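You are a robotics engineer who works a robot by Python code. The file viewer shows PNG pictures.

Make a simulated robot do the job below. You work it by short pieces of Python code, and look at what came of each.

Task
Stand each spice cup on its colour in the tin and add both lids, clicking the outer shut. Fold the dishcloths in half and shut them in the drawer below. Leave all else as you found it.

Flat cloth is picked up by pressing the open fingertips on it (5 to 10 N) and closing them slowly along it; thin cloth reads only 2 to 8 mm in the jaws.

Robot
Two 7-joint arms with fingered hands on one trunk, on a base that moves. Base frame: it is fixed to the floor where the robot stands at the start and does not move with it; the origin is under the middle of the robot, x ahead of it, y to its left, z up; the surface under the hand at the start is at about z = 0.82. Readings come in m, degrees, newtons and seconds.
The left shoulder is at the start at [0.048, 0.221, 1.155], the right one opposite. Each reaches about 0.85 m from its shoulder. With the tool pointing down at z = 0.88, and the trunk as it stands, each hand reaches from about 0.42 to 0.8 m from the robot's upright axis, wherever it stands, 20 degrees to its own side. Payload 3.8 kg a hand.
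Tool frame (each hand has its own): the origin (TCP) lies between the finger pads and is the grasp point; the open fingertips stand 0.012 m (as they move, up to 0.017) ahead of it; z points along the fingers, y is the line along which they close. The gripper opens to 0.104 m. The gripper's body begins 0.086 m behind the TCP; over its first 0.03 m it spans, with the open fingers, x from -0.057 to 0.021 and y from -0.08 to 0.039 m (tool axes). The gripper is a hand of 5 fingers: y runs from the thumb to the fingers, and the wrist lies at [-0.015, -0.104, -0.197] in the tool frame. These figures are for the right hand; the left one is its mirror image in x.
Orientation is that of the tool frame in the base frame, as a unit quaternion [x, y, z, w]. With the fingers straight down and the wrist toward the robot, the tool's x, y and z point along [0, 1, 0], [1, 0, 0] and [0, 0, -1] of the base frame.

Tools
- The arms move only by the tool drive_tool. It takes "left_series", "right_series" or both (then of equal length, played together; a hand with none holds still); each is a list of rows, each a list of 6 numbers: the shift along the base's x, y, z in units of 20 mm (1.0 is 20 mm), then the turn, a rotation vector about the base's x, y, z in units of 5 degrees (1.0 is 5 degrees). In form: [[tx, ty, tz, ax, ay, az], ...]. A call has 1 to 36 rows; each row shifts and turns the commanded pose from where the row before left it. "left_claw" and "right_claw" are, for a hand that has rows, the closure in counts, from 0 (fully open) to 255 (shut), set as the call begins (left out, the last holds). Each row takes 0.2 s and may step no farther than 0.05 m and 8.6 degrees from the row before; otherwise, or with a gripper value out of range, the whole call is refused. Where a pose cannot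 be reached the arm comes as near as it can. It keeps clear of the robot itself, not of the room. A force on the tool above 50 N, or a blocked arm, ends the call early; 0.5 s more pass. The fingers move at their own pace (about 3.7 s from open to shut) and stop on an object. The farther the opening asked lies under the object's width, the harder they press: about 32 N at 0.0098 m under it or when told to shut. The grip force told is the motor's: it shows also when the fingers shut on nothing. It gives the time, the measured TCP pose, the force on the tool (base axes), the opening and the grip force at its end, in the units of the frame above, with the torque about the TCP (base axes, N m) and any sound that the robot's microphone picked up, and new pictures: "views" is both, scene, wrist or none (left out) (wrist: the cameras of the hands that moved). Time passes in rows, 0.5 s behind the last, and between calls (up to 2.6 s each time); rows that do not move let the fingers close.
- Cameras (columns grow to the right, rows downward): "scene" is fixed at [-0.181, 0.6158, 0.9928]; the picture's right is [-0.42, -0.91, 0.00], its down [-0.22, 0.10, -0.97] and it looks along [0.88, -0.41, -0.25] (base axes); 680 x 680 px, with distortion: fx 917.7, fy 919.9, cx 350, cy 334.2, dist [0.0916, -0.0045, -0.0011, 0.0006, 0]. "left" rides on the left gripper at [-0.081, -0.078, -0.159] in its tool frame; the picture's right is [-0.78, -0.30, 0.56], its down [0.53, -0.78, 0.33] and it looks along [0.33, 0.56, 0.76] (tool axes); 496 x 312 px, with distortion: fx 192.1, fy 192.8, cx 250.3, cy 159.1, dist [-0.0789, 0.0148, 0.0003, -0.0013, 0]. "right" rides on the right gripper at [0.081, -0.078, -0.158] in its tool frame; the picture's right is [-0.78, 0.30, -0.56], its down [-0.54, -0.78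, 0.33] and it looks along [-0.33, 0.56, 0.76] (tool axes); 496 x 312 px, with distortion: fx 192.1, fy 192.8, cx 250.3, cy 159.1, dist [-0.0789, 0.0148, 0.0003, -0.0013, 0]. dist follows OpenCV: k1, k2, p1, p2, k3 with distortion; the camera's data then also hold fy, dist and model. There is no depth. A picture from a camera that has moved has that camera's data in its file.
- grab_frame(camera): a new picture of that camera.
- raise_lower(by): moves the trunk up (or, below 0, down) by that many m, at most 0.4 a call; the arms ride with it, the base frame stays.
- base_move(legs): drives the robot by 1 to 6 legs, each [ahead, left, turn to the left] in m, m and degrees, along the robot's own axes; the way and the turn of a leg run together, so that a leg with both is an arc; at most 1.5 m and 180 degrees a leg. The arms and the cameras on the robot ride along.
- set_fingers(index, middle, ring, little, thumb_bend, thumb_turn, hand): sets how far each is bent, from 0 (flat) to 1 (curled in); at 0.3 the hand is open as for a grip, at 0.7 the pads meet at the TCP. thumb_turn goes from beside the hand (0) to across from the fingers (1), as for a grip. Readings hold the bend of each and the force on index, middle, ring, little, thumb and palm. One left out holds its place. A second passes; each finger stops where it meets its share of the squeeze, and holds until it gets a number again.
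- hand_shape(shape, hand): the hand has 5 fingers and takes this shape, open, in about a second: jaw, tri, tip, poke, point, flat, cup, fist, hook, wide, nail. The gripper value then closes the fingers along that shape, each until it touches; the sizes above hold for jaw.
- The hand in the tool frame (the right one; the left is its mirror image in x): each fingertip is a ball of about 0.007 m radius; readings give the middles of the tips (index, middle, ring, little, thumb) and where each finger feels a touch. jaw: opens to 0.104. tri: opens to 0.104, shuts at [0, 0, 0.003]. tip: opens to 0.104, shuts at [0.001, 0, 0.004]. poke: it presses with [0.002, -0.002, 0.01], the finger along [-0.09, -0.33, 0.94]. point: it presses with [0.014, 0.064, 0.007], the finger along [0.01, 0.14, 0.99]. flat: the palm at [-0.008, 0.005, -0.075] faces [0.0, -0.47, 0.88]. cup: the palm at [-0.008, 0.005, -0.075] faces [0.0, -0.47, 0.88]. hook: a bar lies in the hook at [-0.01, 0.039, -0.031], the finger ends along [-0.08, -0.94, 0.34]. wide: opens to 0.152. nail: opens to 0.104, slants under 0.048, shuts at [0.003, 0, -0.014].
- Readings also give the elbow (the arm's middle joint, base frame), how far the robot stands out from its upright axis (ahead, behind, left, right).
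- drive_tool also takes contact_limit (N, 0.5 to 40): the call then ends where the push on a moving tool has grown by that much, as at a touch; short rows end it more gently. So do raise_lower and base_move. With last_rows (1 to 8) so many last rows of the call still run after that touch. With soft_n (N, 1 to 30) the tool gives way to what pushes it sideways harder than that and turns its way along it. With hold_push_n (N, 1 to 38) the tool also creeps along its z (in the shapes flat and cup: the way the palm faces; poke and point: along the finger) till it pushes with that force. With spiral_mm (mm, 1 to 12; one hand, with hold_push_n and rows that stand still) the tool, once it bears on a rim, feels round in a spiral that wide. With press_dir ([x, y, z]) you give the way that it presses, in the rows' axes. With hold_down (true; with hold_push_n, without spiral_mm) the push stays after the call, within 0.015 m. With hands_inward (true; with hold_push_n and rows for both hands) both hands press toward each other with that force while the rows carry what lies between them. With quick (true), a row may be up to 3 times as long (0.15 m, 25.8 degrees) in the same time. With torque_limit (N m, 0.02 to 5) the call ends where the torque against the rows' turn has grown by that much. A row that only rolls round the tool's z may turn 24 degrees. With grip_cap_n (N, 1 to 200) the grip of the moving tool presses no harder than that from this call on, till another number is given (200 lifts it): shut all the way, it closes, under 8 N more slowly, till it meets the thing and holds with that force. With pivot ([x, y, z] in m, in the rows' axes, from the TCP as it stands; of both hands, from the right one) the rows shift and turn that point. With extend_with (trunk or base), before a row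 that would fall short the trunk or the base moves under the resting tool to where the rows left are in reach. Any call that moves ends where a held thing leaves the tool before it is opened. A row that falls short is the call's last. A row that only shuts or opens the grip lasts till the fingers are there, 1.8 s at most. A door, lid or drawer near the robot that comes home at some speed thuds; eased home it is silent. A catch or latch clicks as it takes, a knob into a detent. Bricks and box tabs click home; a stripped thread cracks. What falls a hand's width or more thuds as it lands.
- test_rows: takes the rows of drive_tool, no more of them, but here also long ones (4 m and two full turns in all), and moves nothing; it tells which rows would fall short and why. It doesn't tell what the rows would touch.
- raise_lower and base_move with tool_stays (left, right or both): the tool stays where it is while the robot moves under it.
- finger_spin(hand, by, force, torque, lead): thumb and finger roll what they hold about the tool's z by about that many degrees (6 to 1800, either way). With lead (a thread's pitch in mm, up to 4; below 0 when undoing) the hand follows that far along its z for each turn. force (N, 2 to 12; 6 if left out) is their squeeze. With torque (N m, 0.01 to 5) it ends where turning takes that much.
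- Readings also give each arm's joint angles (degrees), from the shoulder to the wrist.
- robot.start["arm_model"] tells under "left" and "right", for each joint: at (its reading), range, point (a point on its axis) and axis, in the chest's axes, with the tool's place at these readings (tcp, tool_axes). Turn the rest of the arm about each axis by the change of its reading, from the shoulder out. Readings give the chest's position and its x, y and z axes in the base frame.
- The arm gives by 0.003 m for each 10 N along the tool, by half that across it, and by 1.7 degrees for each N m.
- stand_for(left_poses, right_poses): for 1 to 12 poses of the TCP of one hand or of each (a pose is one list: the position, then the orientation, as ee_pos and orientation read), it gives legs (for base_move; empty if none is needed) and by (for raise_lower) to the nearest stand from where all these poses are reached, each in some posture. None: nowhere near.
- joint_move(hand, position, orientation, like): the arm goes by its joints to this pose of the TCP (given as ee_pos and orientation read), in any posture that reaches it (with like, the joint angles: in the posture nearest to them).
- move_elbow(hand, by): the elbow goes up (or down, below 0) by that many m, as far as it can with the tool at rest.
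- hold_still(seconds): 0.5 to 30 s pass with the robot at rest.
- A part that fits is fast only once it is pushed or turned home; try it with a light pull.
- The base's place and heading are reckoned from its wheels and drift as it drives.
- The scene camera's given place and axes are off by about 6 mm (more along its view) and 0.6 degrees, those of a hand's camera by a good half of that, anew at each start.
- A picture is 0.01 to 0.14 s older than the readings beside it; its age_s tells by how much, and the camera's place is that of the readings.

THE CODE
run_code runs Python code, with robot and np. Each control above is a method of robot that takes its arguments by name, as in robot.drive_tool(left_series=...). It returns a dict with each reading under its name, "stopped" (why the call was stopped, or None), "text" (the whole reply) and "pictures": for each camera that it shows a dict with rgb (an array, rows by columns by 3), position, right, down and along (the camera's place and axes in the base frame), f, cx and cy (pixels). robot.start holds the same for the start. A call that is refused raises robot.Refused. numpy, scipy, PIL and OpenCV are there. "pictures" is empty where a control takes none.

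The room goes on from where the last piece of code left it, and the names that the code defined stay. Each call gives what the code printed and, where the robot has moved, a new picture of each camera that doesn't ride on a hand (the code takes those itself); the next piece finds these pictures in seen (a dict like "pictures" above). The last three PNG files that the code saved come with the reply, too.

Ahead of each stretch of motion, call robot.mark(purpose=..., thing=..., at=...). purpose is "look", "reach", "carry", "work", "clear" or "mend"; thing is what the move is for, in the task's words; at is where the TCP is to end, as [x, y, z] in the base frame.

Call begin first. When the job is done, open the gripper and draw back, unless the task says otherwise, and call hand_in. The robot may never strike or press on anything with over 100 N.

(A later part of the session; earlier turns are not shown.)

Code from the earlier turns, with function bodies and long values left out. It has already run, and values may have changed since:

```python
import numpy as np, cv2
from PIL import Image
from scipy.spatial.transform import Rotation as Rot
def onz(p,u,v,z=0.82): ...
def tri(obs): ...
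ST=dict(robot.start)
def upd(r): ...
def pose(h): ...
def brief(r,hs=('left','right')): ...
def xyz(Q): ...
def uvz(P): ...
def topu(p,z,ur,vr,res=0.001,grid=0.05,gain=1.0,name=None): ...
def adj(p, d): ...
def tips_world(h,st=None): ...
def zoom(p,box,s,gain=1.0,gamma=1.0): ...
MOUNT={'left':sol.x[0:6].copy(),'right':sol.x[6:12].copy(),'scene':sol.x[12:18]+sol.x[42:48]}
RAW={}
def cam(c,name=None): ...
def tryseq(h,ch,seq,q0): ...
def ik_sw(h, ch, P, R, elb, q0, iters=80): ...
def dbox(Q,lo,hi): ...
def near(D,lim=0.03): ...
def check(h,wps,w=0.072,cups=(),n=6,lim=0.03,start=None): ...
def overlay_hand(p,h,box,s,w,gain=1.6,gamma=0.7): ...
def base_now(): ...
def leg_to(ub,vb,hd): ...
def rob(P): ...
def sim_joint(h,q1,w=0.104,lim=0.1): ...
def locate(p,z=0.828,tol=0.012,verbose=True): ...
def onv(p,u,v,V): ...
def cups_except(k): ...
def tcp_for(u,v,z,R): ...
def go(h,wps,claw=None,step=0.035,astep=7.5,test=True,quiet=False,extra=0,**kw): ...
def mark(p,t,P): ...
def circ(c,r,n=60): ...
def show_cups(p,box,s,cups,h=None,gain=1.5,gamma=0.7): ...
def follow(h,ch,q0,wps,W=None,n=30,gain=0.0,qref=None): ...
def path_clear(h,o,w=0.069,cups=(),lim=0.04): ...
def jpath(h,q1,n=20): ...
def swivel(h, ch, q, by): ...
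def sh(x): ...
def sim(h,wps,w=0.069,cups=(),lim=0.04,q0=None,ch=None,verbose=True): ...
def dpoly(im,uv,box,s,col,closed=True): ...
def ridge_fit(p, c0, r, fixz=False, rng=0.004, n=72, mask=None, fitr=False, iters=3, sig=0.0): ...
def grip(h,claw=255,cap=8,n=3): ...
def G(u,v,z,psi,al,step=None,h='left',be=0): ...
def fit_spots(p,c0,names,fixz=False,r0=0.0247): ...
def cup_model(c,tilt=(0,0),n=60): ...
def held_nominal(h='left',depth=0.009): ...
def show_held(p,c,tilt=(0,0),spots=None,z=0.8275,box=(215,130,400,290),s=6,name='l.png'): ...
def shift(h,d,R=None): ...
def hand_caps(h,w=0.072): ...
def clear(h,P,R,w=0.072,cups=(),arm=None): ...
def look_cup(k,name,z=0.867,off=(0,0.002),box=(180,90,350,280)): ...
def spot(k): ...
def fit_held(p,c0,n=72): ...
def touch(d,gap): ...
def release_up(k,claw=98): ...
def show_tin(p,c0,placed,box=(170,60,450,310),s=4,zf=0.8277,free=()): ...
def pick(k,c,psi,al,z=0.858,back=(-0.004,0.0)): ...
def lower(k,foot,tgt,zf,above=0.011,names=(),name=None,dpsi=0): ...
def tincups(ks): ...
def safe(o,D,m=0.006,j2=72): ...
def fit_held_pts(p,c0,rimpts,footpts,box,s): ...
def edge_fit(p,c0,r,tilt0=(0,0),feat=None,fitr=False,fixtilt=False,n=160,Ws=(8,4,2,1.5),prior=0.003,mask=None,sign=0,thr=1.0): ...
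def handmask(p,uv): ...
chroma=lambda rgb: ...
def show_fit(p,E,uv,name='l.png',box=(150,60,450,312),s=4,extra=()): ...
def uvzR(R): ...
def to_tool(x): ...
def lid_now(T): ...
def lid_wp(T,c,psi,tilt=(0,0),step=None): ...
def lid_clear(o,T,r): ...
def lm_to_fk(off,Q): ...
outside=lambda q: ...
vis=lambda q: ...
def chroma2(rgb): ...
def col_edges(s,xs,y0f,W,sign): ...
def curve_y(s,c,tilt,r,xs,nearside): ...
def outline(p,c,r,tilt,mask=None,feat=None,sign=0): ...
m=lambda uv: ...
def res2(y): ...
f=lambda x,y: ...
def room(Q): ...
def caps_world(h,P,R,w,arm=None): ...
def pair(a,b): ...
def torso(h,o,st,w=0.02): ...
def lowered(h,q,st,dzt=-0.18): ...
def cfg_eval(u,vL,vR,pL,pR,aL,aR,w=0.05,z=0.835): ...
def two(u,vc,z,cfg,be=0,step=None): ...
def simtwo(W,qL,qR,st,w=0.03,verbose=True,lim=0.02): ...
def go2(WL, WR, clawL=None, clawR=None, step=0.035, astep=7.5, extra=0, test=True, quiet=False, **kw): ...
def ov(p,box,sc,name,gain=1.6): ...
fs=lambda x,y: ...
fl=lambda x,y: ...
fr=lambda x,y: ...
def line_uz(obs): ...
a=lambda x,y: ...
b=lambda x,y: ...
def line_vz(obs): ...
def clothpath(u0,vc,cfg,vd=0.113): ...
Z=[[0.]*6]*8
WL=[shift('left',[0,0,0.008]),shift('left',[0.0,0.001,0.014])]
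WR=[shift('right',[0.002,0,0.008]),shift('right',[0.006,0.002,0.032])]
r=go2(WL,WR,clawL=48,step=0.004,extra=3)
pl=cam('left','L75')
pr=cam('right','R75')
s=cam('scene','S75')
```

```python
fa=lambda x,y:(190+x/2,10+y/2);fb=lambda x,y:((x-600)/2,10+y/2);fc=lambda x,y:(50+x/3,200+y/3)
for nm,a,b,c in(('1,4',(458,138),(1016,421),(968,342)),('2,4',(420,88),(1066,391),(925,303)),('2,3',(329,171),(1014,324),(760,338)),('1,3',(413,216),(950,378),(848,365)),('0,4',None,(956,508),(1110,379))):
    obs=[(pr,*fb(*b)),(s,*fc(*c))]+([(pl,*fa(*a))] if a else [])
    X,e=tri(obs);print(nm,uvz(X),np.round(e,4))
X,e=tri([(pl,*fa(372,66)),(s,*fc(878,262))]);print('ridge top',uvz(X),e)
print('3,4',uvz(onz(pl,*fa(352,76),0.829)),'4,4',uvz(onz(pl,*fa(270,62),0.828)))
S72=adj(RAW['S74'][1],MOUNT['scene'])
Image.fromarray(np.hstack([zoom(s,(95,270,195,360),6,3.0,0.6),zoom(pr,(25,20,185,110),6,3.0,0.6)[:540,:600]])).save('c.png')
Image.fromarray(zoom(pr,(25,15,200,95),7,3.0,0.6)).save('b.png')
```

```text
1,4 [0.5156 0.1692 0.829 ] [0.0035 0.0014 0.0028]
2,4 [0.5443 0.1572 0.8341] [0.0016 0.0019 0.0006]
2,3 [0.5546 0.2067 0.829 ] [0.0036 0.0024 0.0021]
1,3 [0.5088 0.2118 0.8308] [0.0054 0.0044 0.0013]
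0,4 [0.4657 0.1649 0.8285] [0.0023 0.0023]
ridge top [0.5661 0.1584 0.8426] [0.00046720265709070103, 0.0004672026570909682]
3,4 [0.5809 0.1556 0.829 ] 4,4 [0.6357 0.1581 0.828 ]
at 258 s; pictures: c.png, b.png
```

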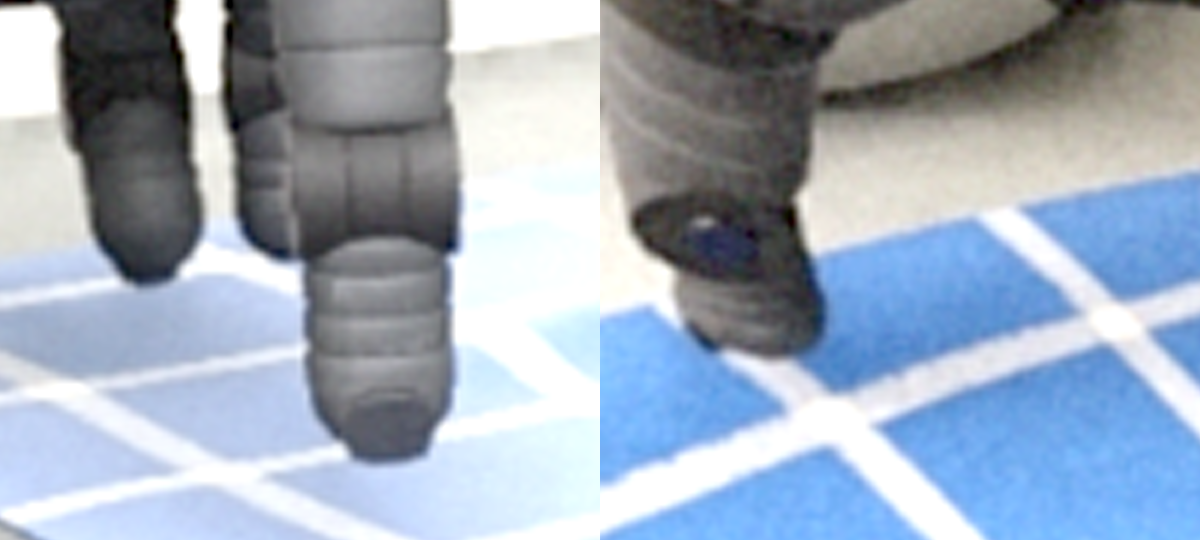

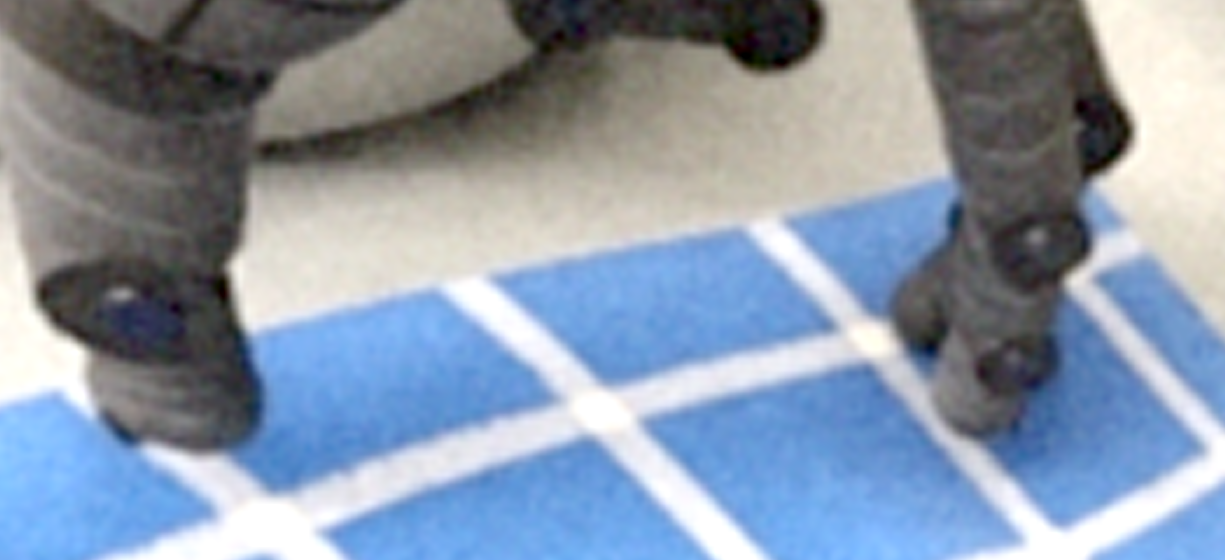

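```python
WL=[G(0.5535,0.351,0.844,-17,0),G(0.5535,0.351,0.838,-17,0)];WR=[G(0.549,0.163,0.857,14,0,h='right'),G(0.547,0.163,0.832,14,0,h='right')]
print(cfg_eval(0.5545,0.351,0.163,-17,14,0,0,w=0.104))
mark('mend','blue dishcloth',WL[-1][0])
r=go2(WL[:1],WR[:1],clawL=0,clawR=88,step=0.002,extra=6,quiet=True)
r=go2(WL[1:],WR[1:],step=0.009,extra=5,hold_push_n=8)
print(uvz(tips_world('left'))[[0,1,4]],uvz(tips_world('right'))[[0,1,4]]);print(ST['left_fingertips'],ST['right_fingertips'])
def look(n):
    global pl,pr,s
    pl=cam('left','L%d'%n);pr=cam('right','R%d'%n);s=cam('scene','S%d'%n)
    Image.fromarray(np.hstack([zoom(pl,(180,0,490,310),2,2.0,0.8),zoom(pr,(0,0,310,310),2,2.0,0.8)])).save('a.png')
look(76);Image.fromarray(zoom(s,(50,200,490,420),3,1.8,0.8)).save('b.png')
```

```text
{'pair': (0.021, 'camera', 'camera'), 'Ltin': (0.016, 'little')}
t 261.6 stopped None
left [0.4353, 0.4896, 0.8346] [0.711, 0.703, 0.008, 0.004] F [-1.8, 0.4, 8.1] T [0.09, -0.48, 0.04] w 0.0982 gf 0.1 ff [0.0, 0.1, 0.0, 0.0, 0.1, 0.0] j [49.3, 23.3, -22.7, 72.4, 35.4, -67.6, -3.8] elb [0.007, 0.473, 0.9661]
right [0.4808, 0.3081, 0.8282] [0.499, 0.867, -0.002, 0.001] F [1.9, -1.2, 8.7] T [-0.07, 0.12, -0.02] w 0.0688 gf 0.1 ff [0.0, 0.0, 0.0, 0.0, 0.0, 0.1] j [61.9, -1.3, -46.3, 56.8, 19.6, -65.6, 26.7] elb [0.1951, -0.0131, 0.998]
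left joints allow a turn about the tool's z of: [50.0, -100.0] | right joints allow a turn about the tool's z of: [50.0, -50.0] | stops so far: 1
left uvz [0.5534 0.3506 0.8346] elbow [0.1371 0.4527 0.9661] err [-0.1107 -0.3512 -7.4   ]
right uvz [0.5471 0.1636 0.8282] elbow [ 0.1839 -0.0664  0.998 ] err [ 0.0985  0.6383 -7.8   ]
[[0.6061 0.3254 0.8326]
 [0.6123 0.3428 0.8319]
 [0.4951 0.3681 0.8325]] [[0.5855 0.1819 0.8242]
 [0.5891 0.1645 0.8239]
 [0.5056 0.1537 0.8257]]
[[-0.0091, 0.0577, 0.0029], [0.0093, 0.0586, 0.0037], [0.0248, -0.0069, -0.0555], [0.0363, -0.0078, -0.062], [0.0, -0.0609, 0.0011]] [[0.0083, 0.0417, 0.0039], [-0.0094, 0.041, 0.0042], [-0.0244, -0.0069, -0.0563], [-0.0363, -0.0082, -0.0619], [0.0005, -0.0427, 0.0026]]
at 262 s; pictures: scene, a.png, b.png
```

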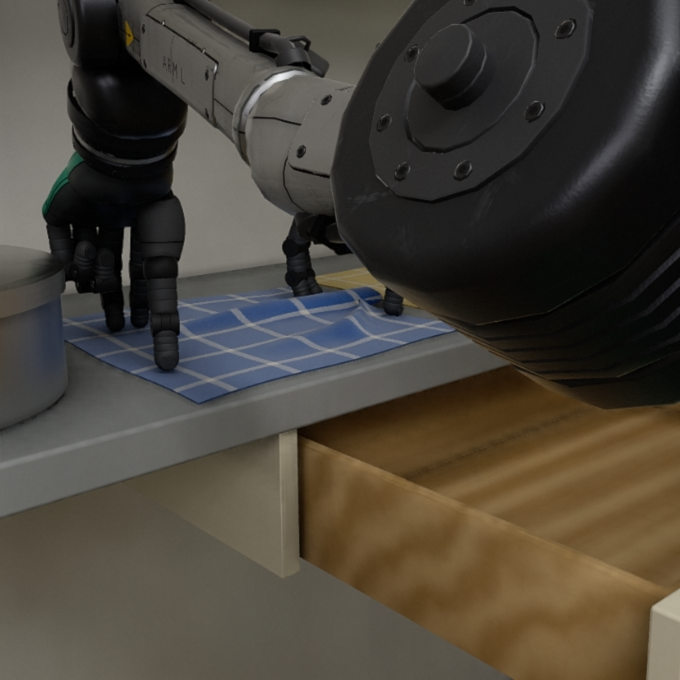

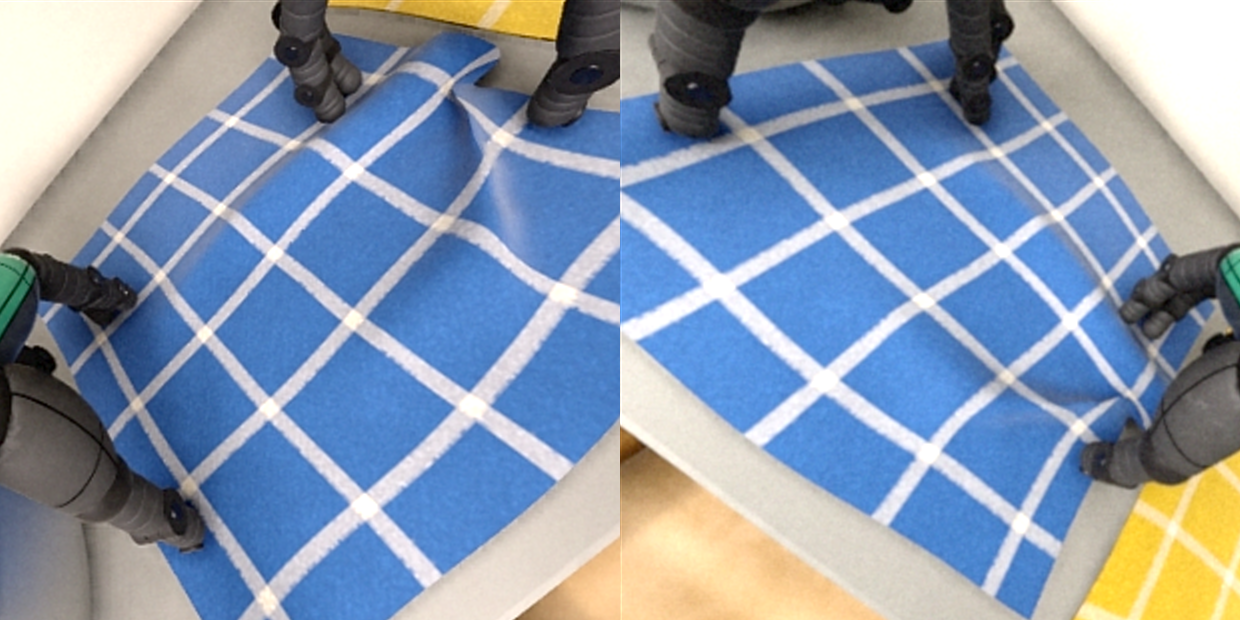

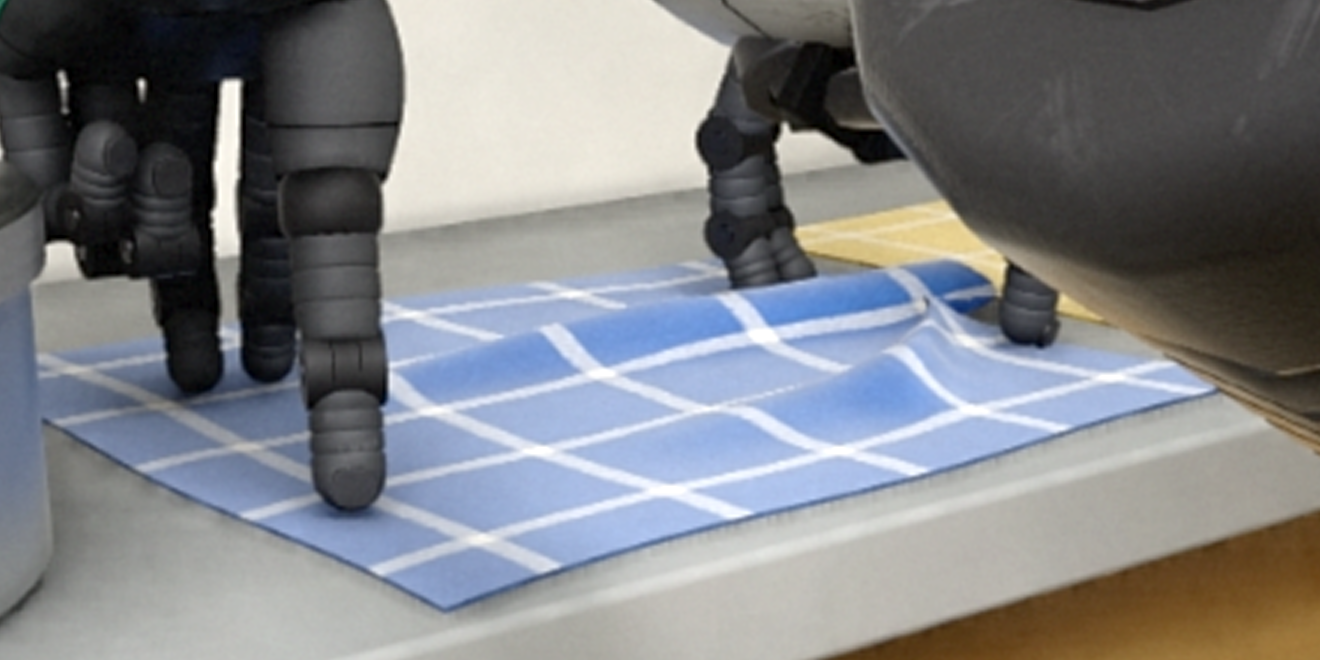

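```python
def tilt_row(h,deg):
    P,R=pose(h);rv=R.apply([1,0,0])*(-deg)/5;return [0,0,0]+list(map(float,rv))
mark('work','blue dishcloth',pose('left')[0])
A=[tilt_row('left',0.5)]+[[0.]*6]*8;B=[tilt_row('right',-0.4)]+[[0.]*6]*8
r=upd(robot.drive_tool(left_series=A,right_series=B,left_claw=140,right_claw=165,hold_push_n=8,grip_cap_n=12));brief(r)
print(ST['left_fingertips'],ST['right_fingertips'])
look(77);Image.fromarray(zoom(s,(50,200,490,420),3,1.8,0.8)).save('b.png')
```

```text
t 263.9 stopped None
left [0.437, 0.4887, 0.835] [0.712, 0.703, 0.007, 0.007] F [3.8, 0.1, 7.6] T [-0.07, -0.21, 0.04] w 0.0357 gf 2.2 ff [0.1, 0.0, 0.1, 0.0, 0.1, 0.1] j [49.3, 23.2, -22.6, 72.4, 35.6, -67.5, -3.7] elb [0.0081, 0.473, 0.9661]
right [0.4823, 0.3088, 0.8279] [0.498, 0.867, 0.002, -0.001] F [2.6, 1.0, 9.4] T [0.17, -0.26, -0.07] w 0.0252 gf 1.2 ff [0.0, 0.0, 0.1, 0.0, 0.0, 0.0] j [61.7, -1.2, -46.1, 56.8, 19.7, -65.1, 26.7] elb [0.1949, -0.0128, 0.9969]
left joints allow a turn about the tool's z of: [50.0, -100.0] | right joints allow a turn about the tool's z of: [50.0, -50.0] | stops so far: 1
[[-0.0081, 0.0249, 0.0045], [0.0091, 0.0263, 0.0032], [0.0249, -0.0065, -0.0644], [0.036, -0.0063, -0.0698], [-0.0005, -0.0188, 0.002]] [[0.0082, 0.0187, 0.0035], [-0.0091, 0.0196, 0.0044], [-0.0245, -0.0061, -0.06], [-0.0358, -0.0085, -0.0658], [0.0009, -0.0182, 0.0018]]
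at 264 s; pictures: scene, a.png, b.png
```

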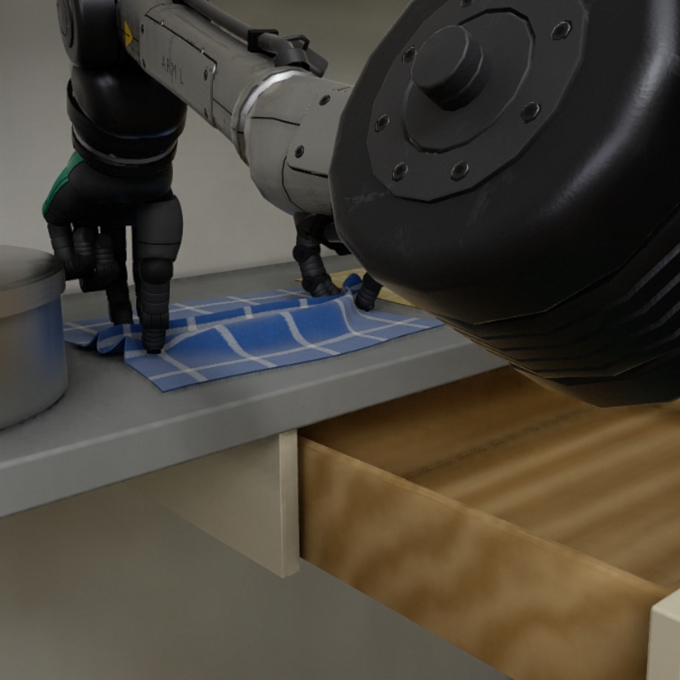

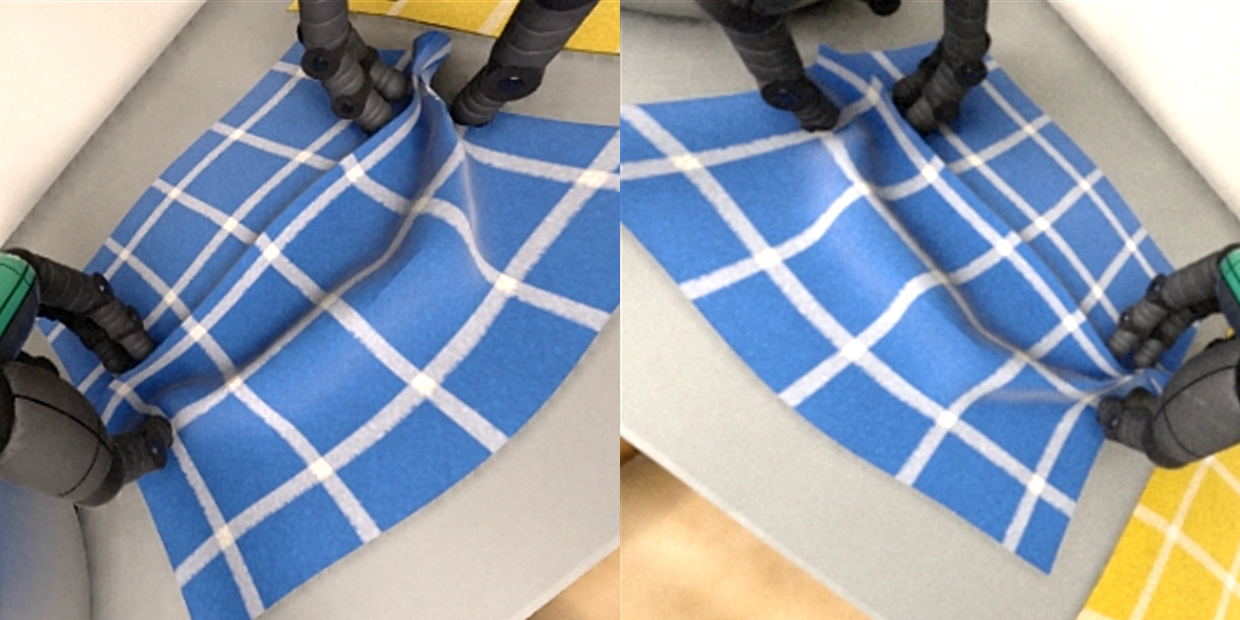

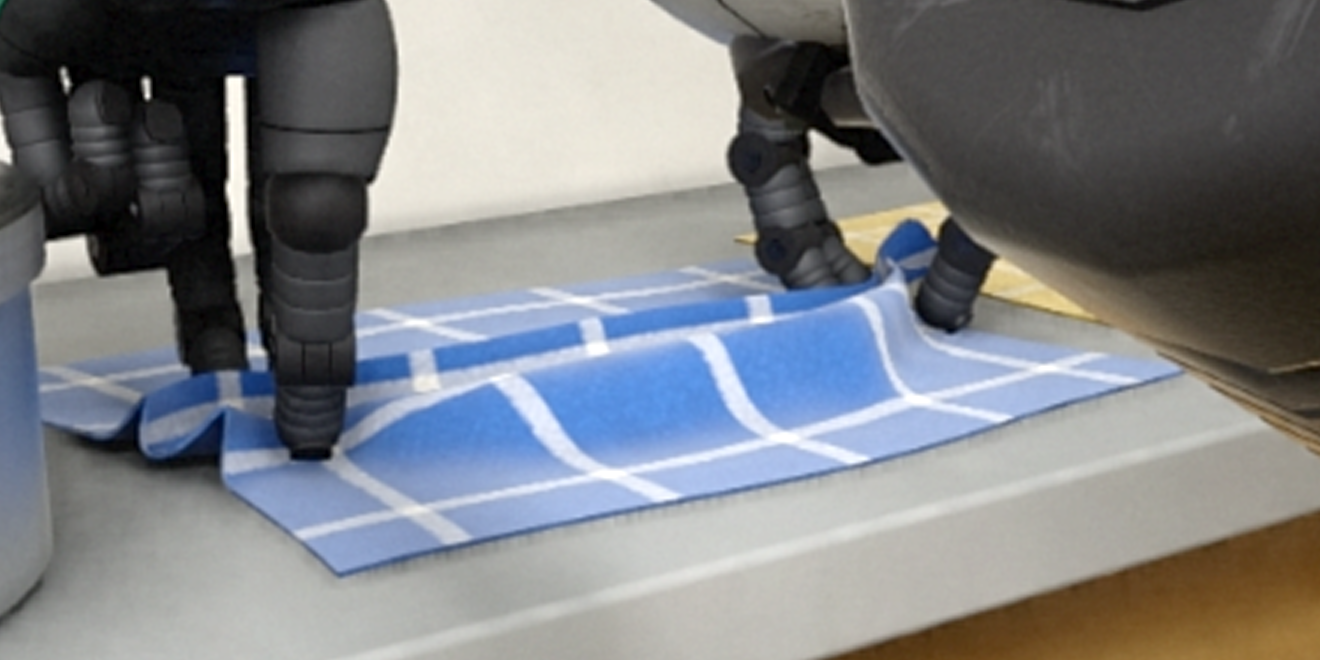

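```python
mark('mend','blue dishcloth',pose('left')[0])
Z=[[0.]*6]*6
r=upd(robot.drive_tool(left_series=Z,right_series=Z,left_claw=20,right_claw=0,hold_push_n=7));brief(r)
print(ST['left_fingertips'],ST['right_fingertips'])
look(78);Image.fromarray(zoom(s,(50,200,490,420),3,1.8,0.8)).save('b.png')
Image.fromarray(np.hstack([topu(pl,0.828,(0.40,0.72),(0.10,0.43),res=0.0005,grid=0.05,gain=1.8),topu(pr,0.825,(0.40,0.72),(0.10,0.43),res=0.0005,grid=0.05,gain=1.8)])).save('c.png')
```

```text
t 266.2 stopped None
left [0.4352, 0.4893, 0.835] [0.712, 0.702, 0.005, 0.004] F [0.8, -1.7, 7.7] T [0.03, 0.05, -0.04] w 0.0921 gf 0.8 ff [0.1, 0.0, 0.0, 0.0, 0.0, 0.0] j [49.5, 23.3, -22.7, 72.2, 35.7, -68.0, -3.9] elb [0.009, 0.4731, 0.9669]
right [0.4815, 0.3086, 0.8259] [0.498, 0.867, 0.002, 0.001] F [0.7, 0.3, 8.0] T [0.15, -0.29, 0.05] w 0.1019 gf 0.1 ff [0.0, 0.0, 0.0, 0.0, 0.0, 0.1] j [61.6, -1.2, -46.2, 56.8, 19.7, -65.0, 26.5] elb [0.1947, -0.0131, 0.9961]
left joints allow a turn about the tool's z of: [50.0, -100.0] | right joints allow a turn about the tool's z of: [50.0, -50.0] | stops so far: 1
[[-0.0085, 0.0506, 0.0051], [0.0088, 0.0492, 0.0038], [0.0247, -0.0065, -0.0597], [0.0363, -0.0069, -0.0655], [-0.0002, -0.0524, 0.0046]] [[0.0086, 0.0569, 0.0042], [-0.0086, 0.0632, 0.003], [-0.0255, -0.0072, -0.0545], [-0.0369, -0.0083, -0.062], [-0.0002, -0.0599, 0.0012]]
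at 266 s; pictures: scene, a.png, b.png, c.png
```

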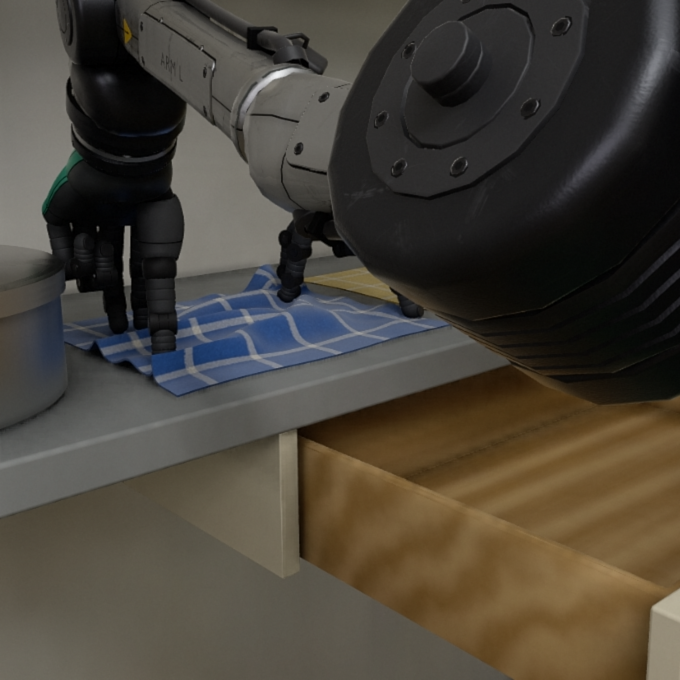

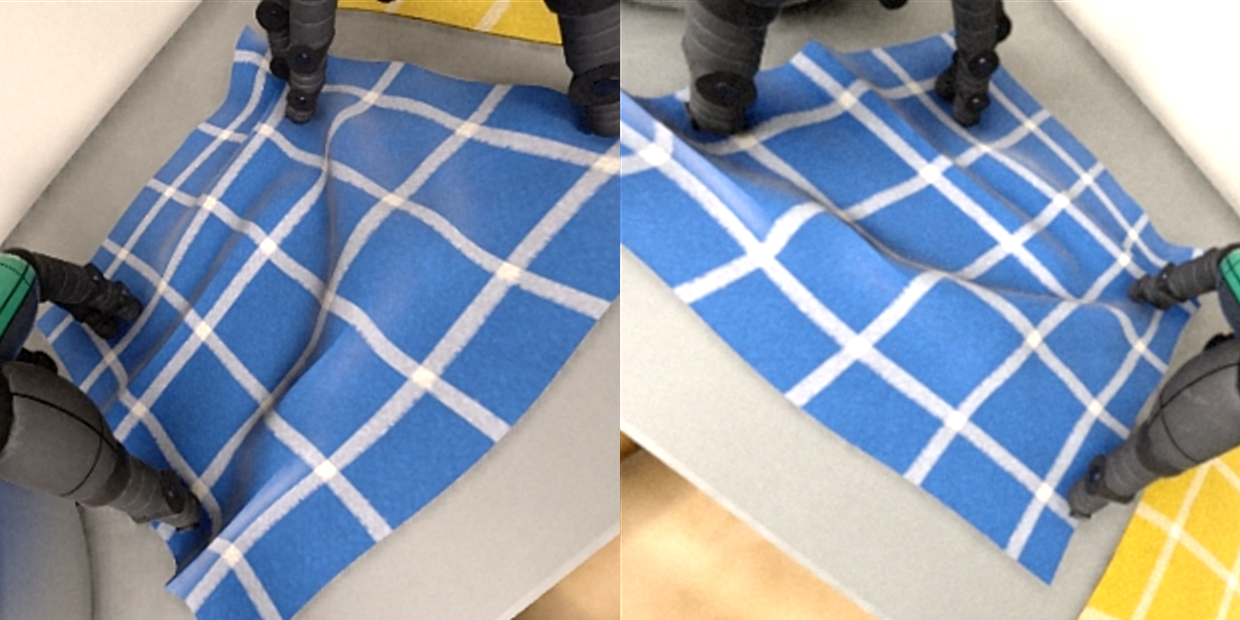

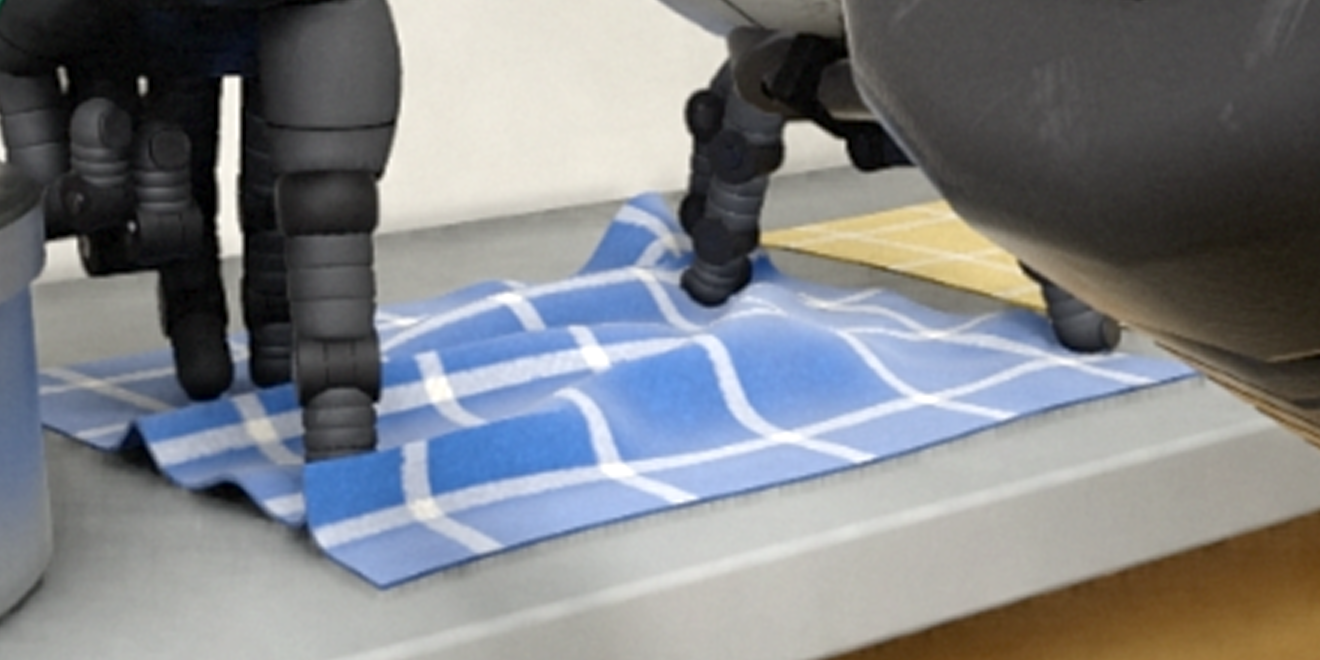

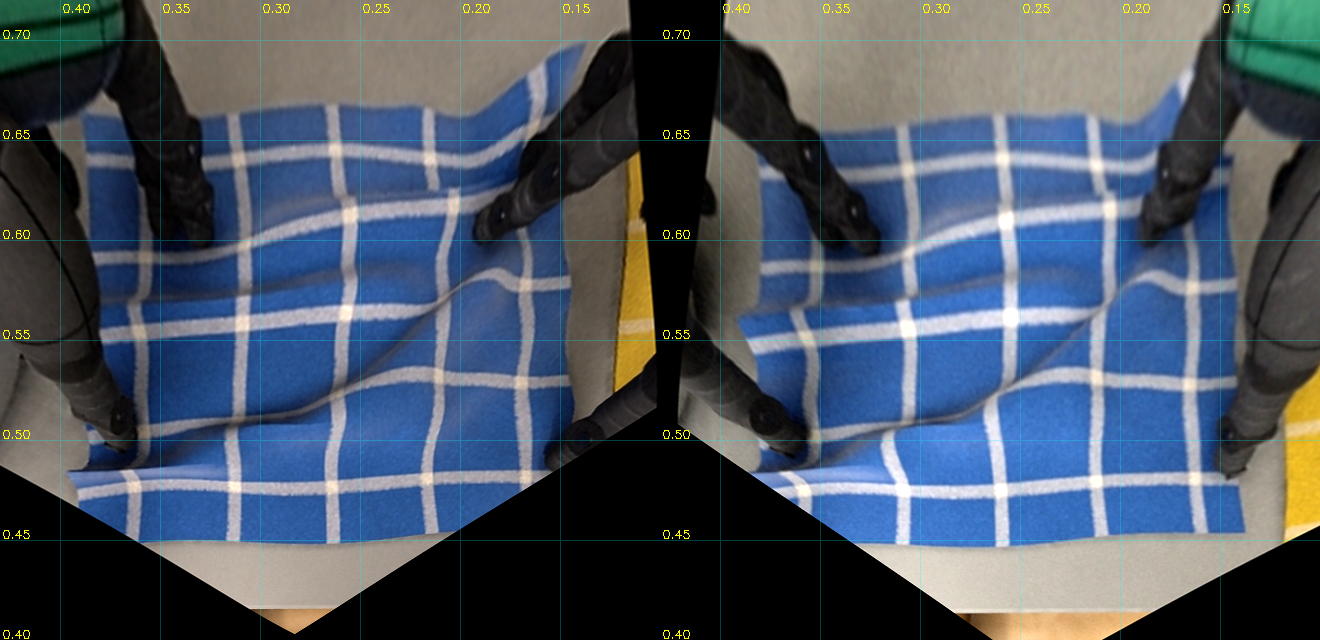

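```python
fa=lambda x,y:(180+x/2,y/2);fb=lambda x,y:((x-620)/2,y/2);fc=lambda x,y:(50+x/3,200+y/3)
def st3(nm,a,b,c=None):
    obs=([(pl,*fa(*a))] if a else [])+([(pr,*fb(*b))] if b else [])+([(s,*fc(*c))] if c else [])
    X,e=tri(obs);print(nm,uvz(X),np.round(e,4))
st3('2,0',(137,407),(848,97),(262,430));st3('2,0 LR',(137,407),(848,97));st3('1,0',(203,490),(745,143));st3('3,0',(105,355),(912,88))
st3('2,1',(203,331),(932,173));st3('2,2',(268,244),(1012,247));st3('2,4',(372,98),(1140,346));st3('1,4',(466,130),(1095,409));st3('1,3',(392,200),(1035,340));st3('3,3',(262,128),(1126,259))
st3('top0',None,(836,80),(243,397))
print(uvz(tips_world('left'))[[0,1,4]],uvz(tips_world('right'))[[0,1,4]])
Image.fromarray(np.hstack([zoom(pl,(200,130,300,280),6,2.2,0.8),zoom(pl,(280,10,400,160),6,2.2,0.8)])).save('a.png')
```

```text
2,0 [0.551  0.3563 0.832 ] [0.003  0.0036 0.001 ]
2,0 LR [0.561  0.3657 0.8153] [0.002 0.002]
1,0 [0.5082 0.3652 0.8071] [0.0006 0.0006]
3,0 [0.6032 0.3644 0.8114] [0.0046 0.0046]
2,1 [0.5642 0.3103 0.8159] [0.0011 0.0011]
2,2 [0.5689 0.2543 0.8169] [0.0023 0.0023]
2,4 [0.582  0.1617 0.8195] [0.0007 0.0007]
1,4 [0.5332 0.1614 0.8157] [0.0011 0.0011]
1,3 [0.5317 0.211  0.8269] [0.0011 0.0011]
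3,3 [0.617  0.2043 0.8282] [0.0022 0.0022]
top0 [0.5478 0.3596 0.8394] [0.0034 0.0034]
[[0.5993 0.3276 0.8305]
 [0.6029 0.3446 0.8318]
 [0.5031 0.3653 0.8297]] [[0.601  0.1863 0.822 ]
 [0.6113 0.1712 0.8232]
 [0.4899 0.149  0.8244]]
at 266 s; pictures: a.png
```

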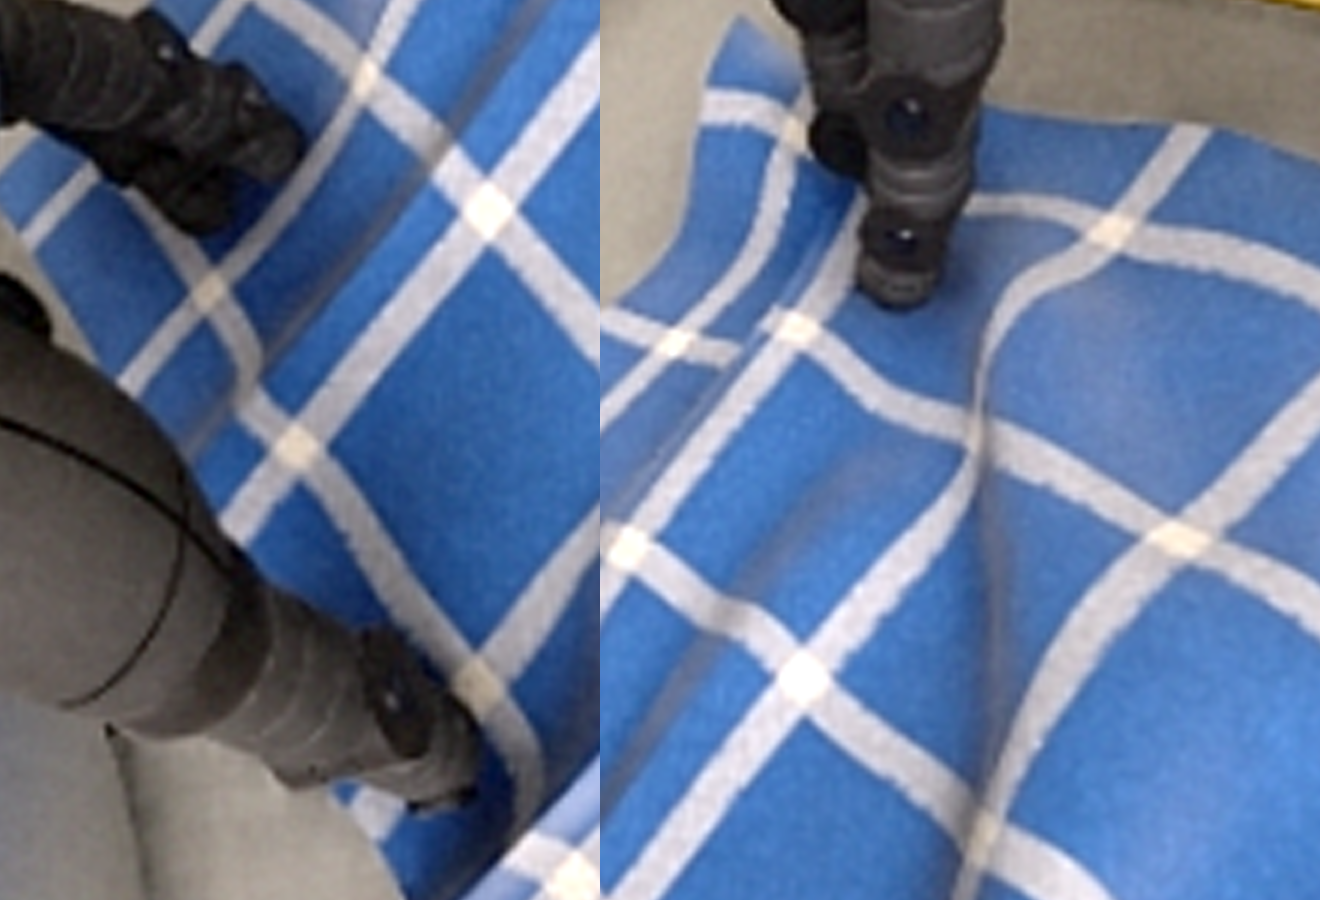

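```python
def tilt_about(h,deg,pt,d=(0,0,0)):
    # lean (be += deg) about the tool-frame point pt, then shift by d (uvz)
    P,R=pose(h);R1=R*Rot.from_euler('x',-deg,degrees=True);return P+R.apply(pt)-R1.apply(pt)+xyz(np.array(d,float)),R1
WL=[shift('left',[0,0,0.008]),G(0.539,0.351,0.8385,-17,0,be=-2.5)]
WR=[tilt_about('right',-1.5,[0,0.06,0.01],(0.002,0,0)),tilt_about('right',-2.0,[0,0.06,0.01],(0.012,0.001,0.001))]
mark('mend','blue dishcloth',WL[-1][0])
r=go2([WL[0]+(0.004,),WL[1]+(0.002,)],WR,clawL=132,clawR=120,grip_cap_n=12)
print(uvz(tips_world('left'))[[0,1,4]],uvz(tips_world('right'))[[0,1,4]])
look(79);Image.fromarray(zoom(s,(50,200,490,420),3,1.8,0.8)).save('b.png')
Image.fromarray(np.hstack([topu(pl,0.828,(0.40,0.72),(0.10,0.43),res=0.0005,grid=0.05,gain=1.8),topu(pr,0.825,(0.40,0.72),(0.10,0.43),res=0.0005,grid=0.05,gain=1.8)])).save('c.png')
```

```text
t 267.9 stopped stopped in row 4 (left hand): the held thing left the tool; the commanded pose is now the measured one
left [0.432, 0.4898, 0.8379] [0.711, 0.703, 0.0, 0.0] F [0.2, -0.2, -0.1] T [0.03, 0.0, 0.01] w 0.0419 gf 12.5 ff [0.0, 0.0, 0.0, 0.1, 0.0, 0.1] j [49.3, 23.6, -22.6, 73.3, 35.8, -69.3, -3.3] elb [0.0071, 0.4748, 0.967]
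right [0.4866, 0.3112, 0.8285] [0.497, 0.868, -0.004, -0.002] F [0.4, 0.4, 1.4] T [0.08, -0.19, 0.0] w 0.0459 gf 11.8 ff [0.0, 0.0, 0.0, 0.0, 0.1, 0.0] j [64.6, -0.9, -49.5, 54.1, 23.5, -64.1, 27.3] elb [0.202, -0.0119, 1.0089]
left joints allow a turn about the tool's z of: [50.0, -100.0] | right joints allow a turn about the tool's z of: [50.0, -50.0] | stops so far: 1 | stopped in row 4 (left hand): the held thing left the tool; the commanded pose is now the measured one
left uvz [0.5503 0.3518 0.8379] elbow [0.1377 0.4545 0.967 ] err [11.1054  0.8017 -4.5962]
right uvz [0.5535 0.165  0.8285] elbow [ 0.1909 -0.0671  1.0089] err [-6.7457  0.0014 -0.4896]
[[0.575  0.3354 0.8338]
 [0.5768 0.3532 0.8367]
 [0.5276 0.3568 0.8356]] [[0.5745 0.1787 0.8255]
 [0.5999 0.168  0.8243]
 [0.541  0.1637 0.8285]]
at 268 s; pictures: scene, a.png, b.png, c.png
```

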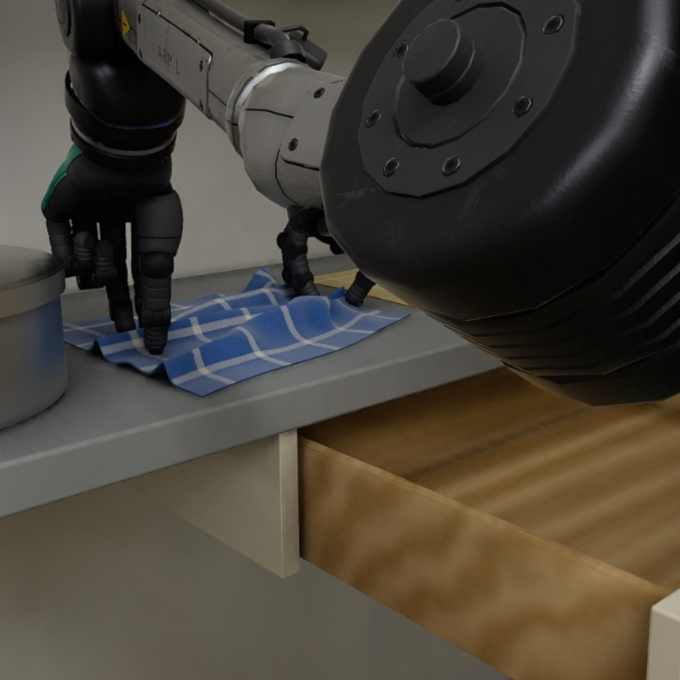

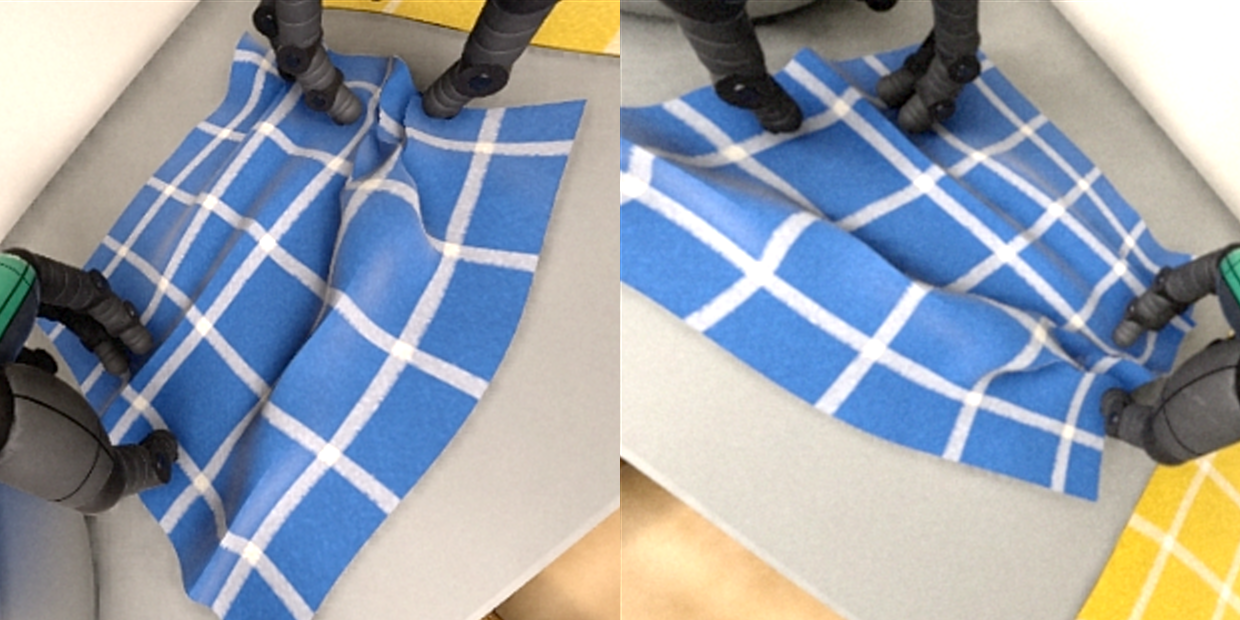

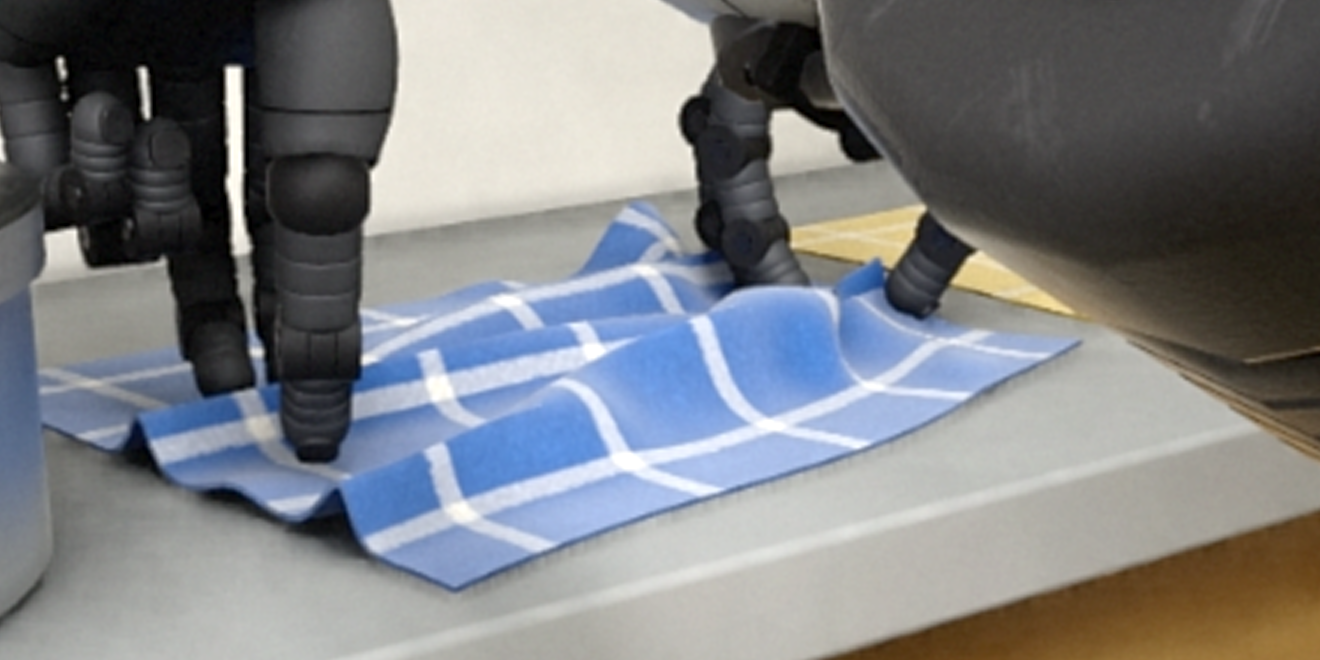

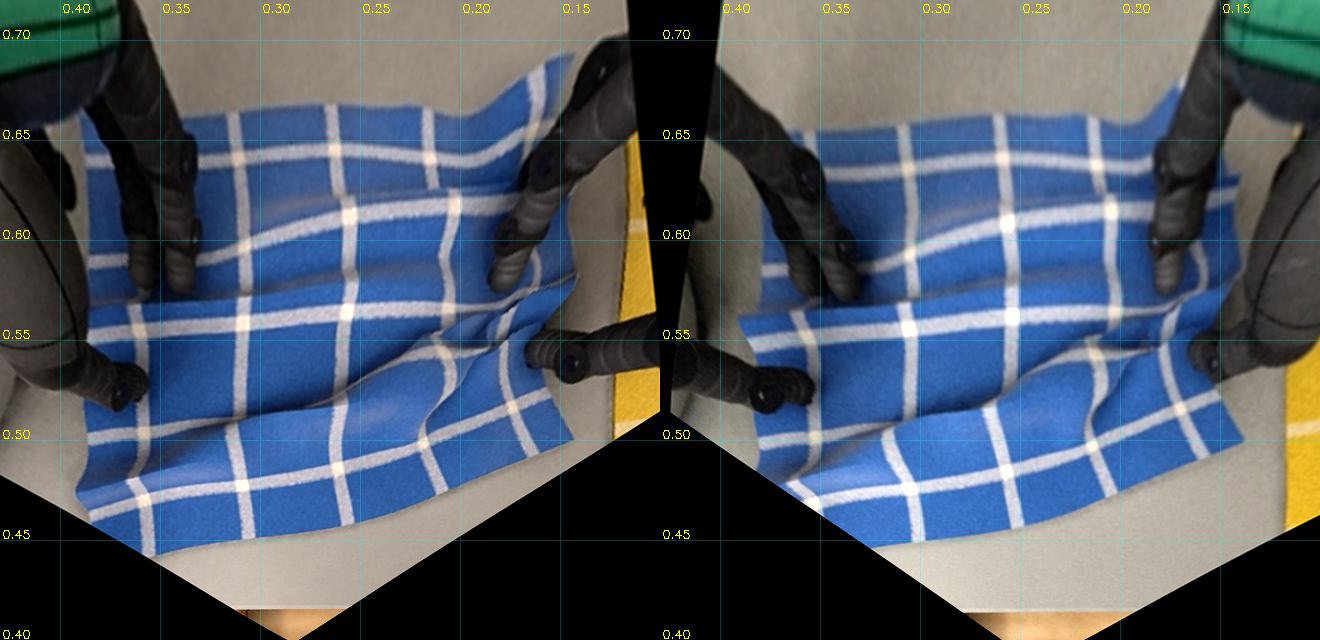

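```python
w=shift('left',[-0.003,0,-0.0015])
mark('mend','blue dishcloth',w[0])
r=go('left',[w],claw=243,extra=6,grip_cap_n=7)
print(ST['left_fingertips'],ST['left_touch'] if 'left_touch' in r else None)
look(80);Image.fromarray(zoom(s,(50,200,490,420),3,1.8,0.8)).save('b.png')
Image.fromarray(np.hstack([zoom(pl,(200,150,320,250),5,2.4,0.8),zoom(pr,(60,10,180,110),5,2.4,0.8)])).save('c.png')
```

```text
t 269.9 stopped None
left [0.4294, 0.4881, 0.8372] [0.711, 0.703, 0.0, 0.001] F [1.5, -0.8, 1.5] T [-0.01, -0.05, 0.02] w 0.0059 gf 6.2 ff [0.0, 0.0, 0.0, 0.0, 0.0, 0.0] j [48.6, 23.9, -22.5, 74.3, 35.7, -69.3, -3.0] elb [0.0039, 0.475, 0.966]
left joints allow a turn about the tool's z of: [60.0, -110.0] | stops so far: 1
uvz [0.5473 0.3508 0.8372] elbow [0.1347 0.4555 0.966 ] err [ 0.2838 -0.8731  0.8   ]
[[-0.0067, 0.0096, 0.0039], [0.008, 0.0068, 0.0031], [0.0253, -0.0081, -0.0628], [0.0363, -0.0079, -0.0682], [-0.0012, -0.0069, 0.0016]] None
at 270 s; pictures: scene, a.png, b.png, c.png
```

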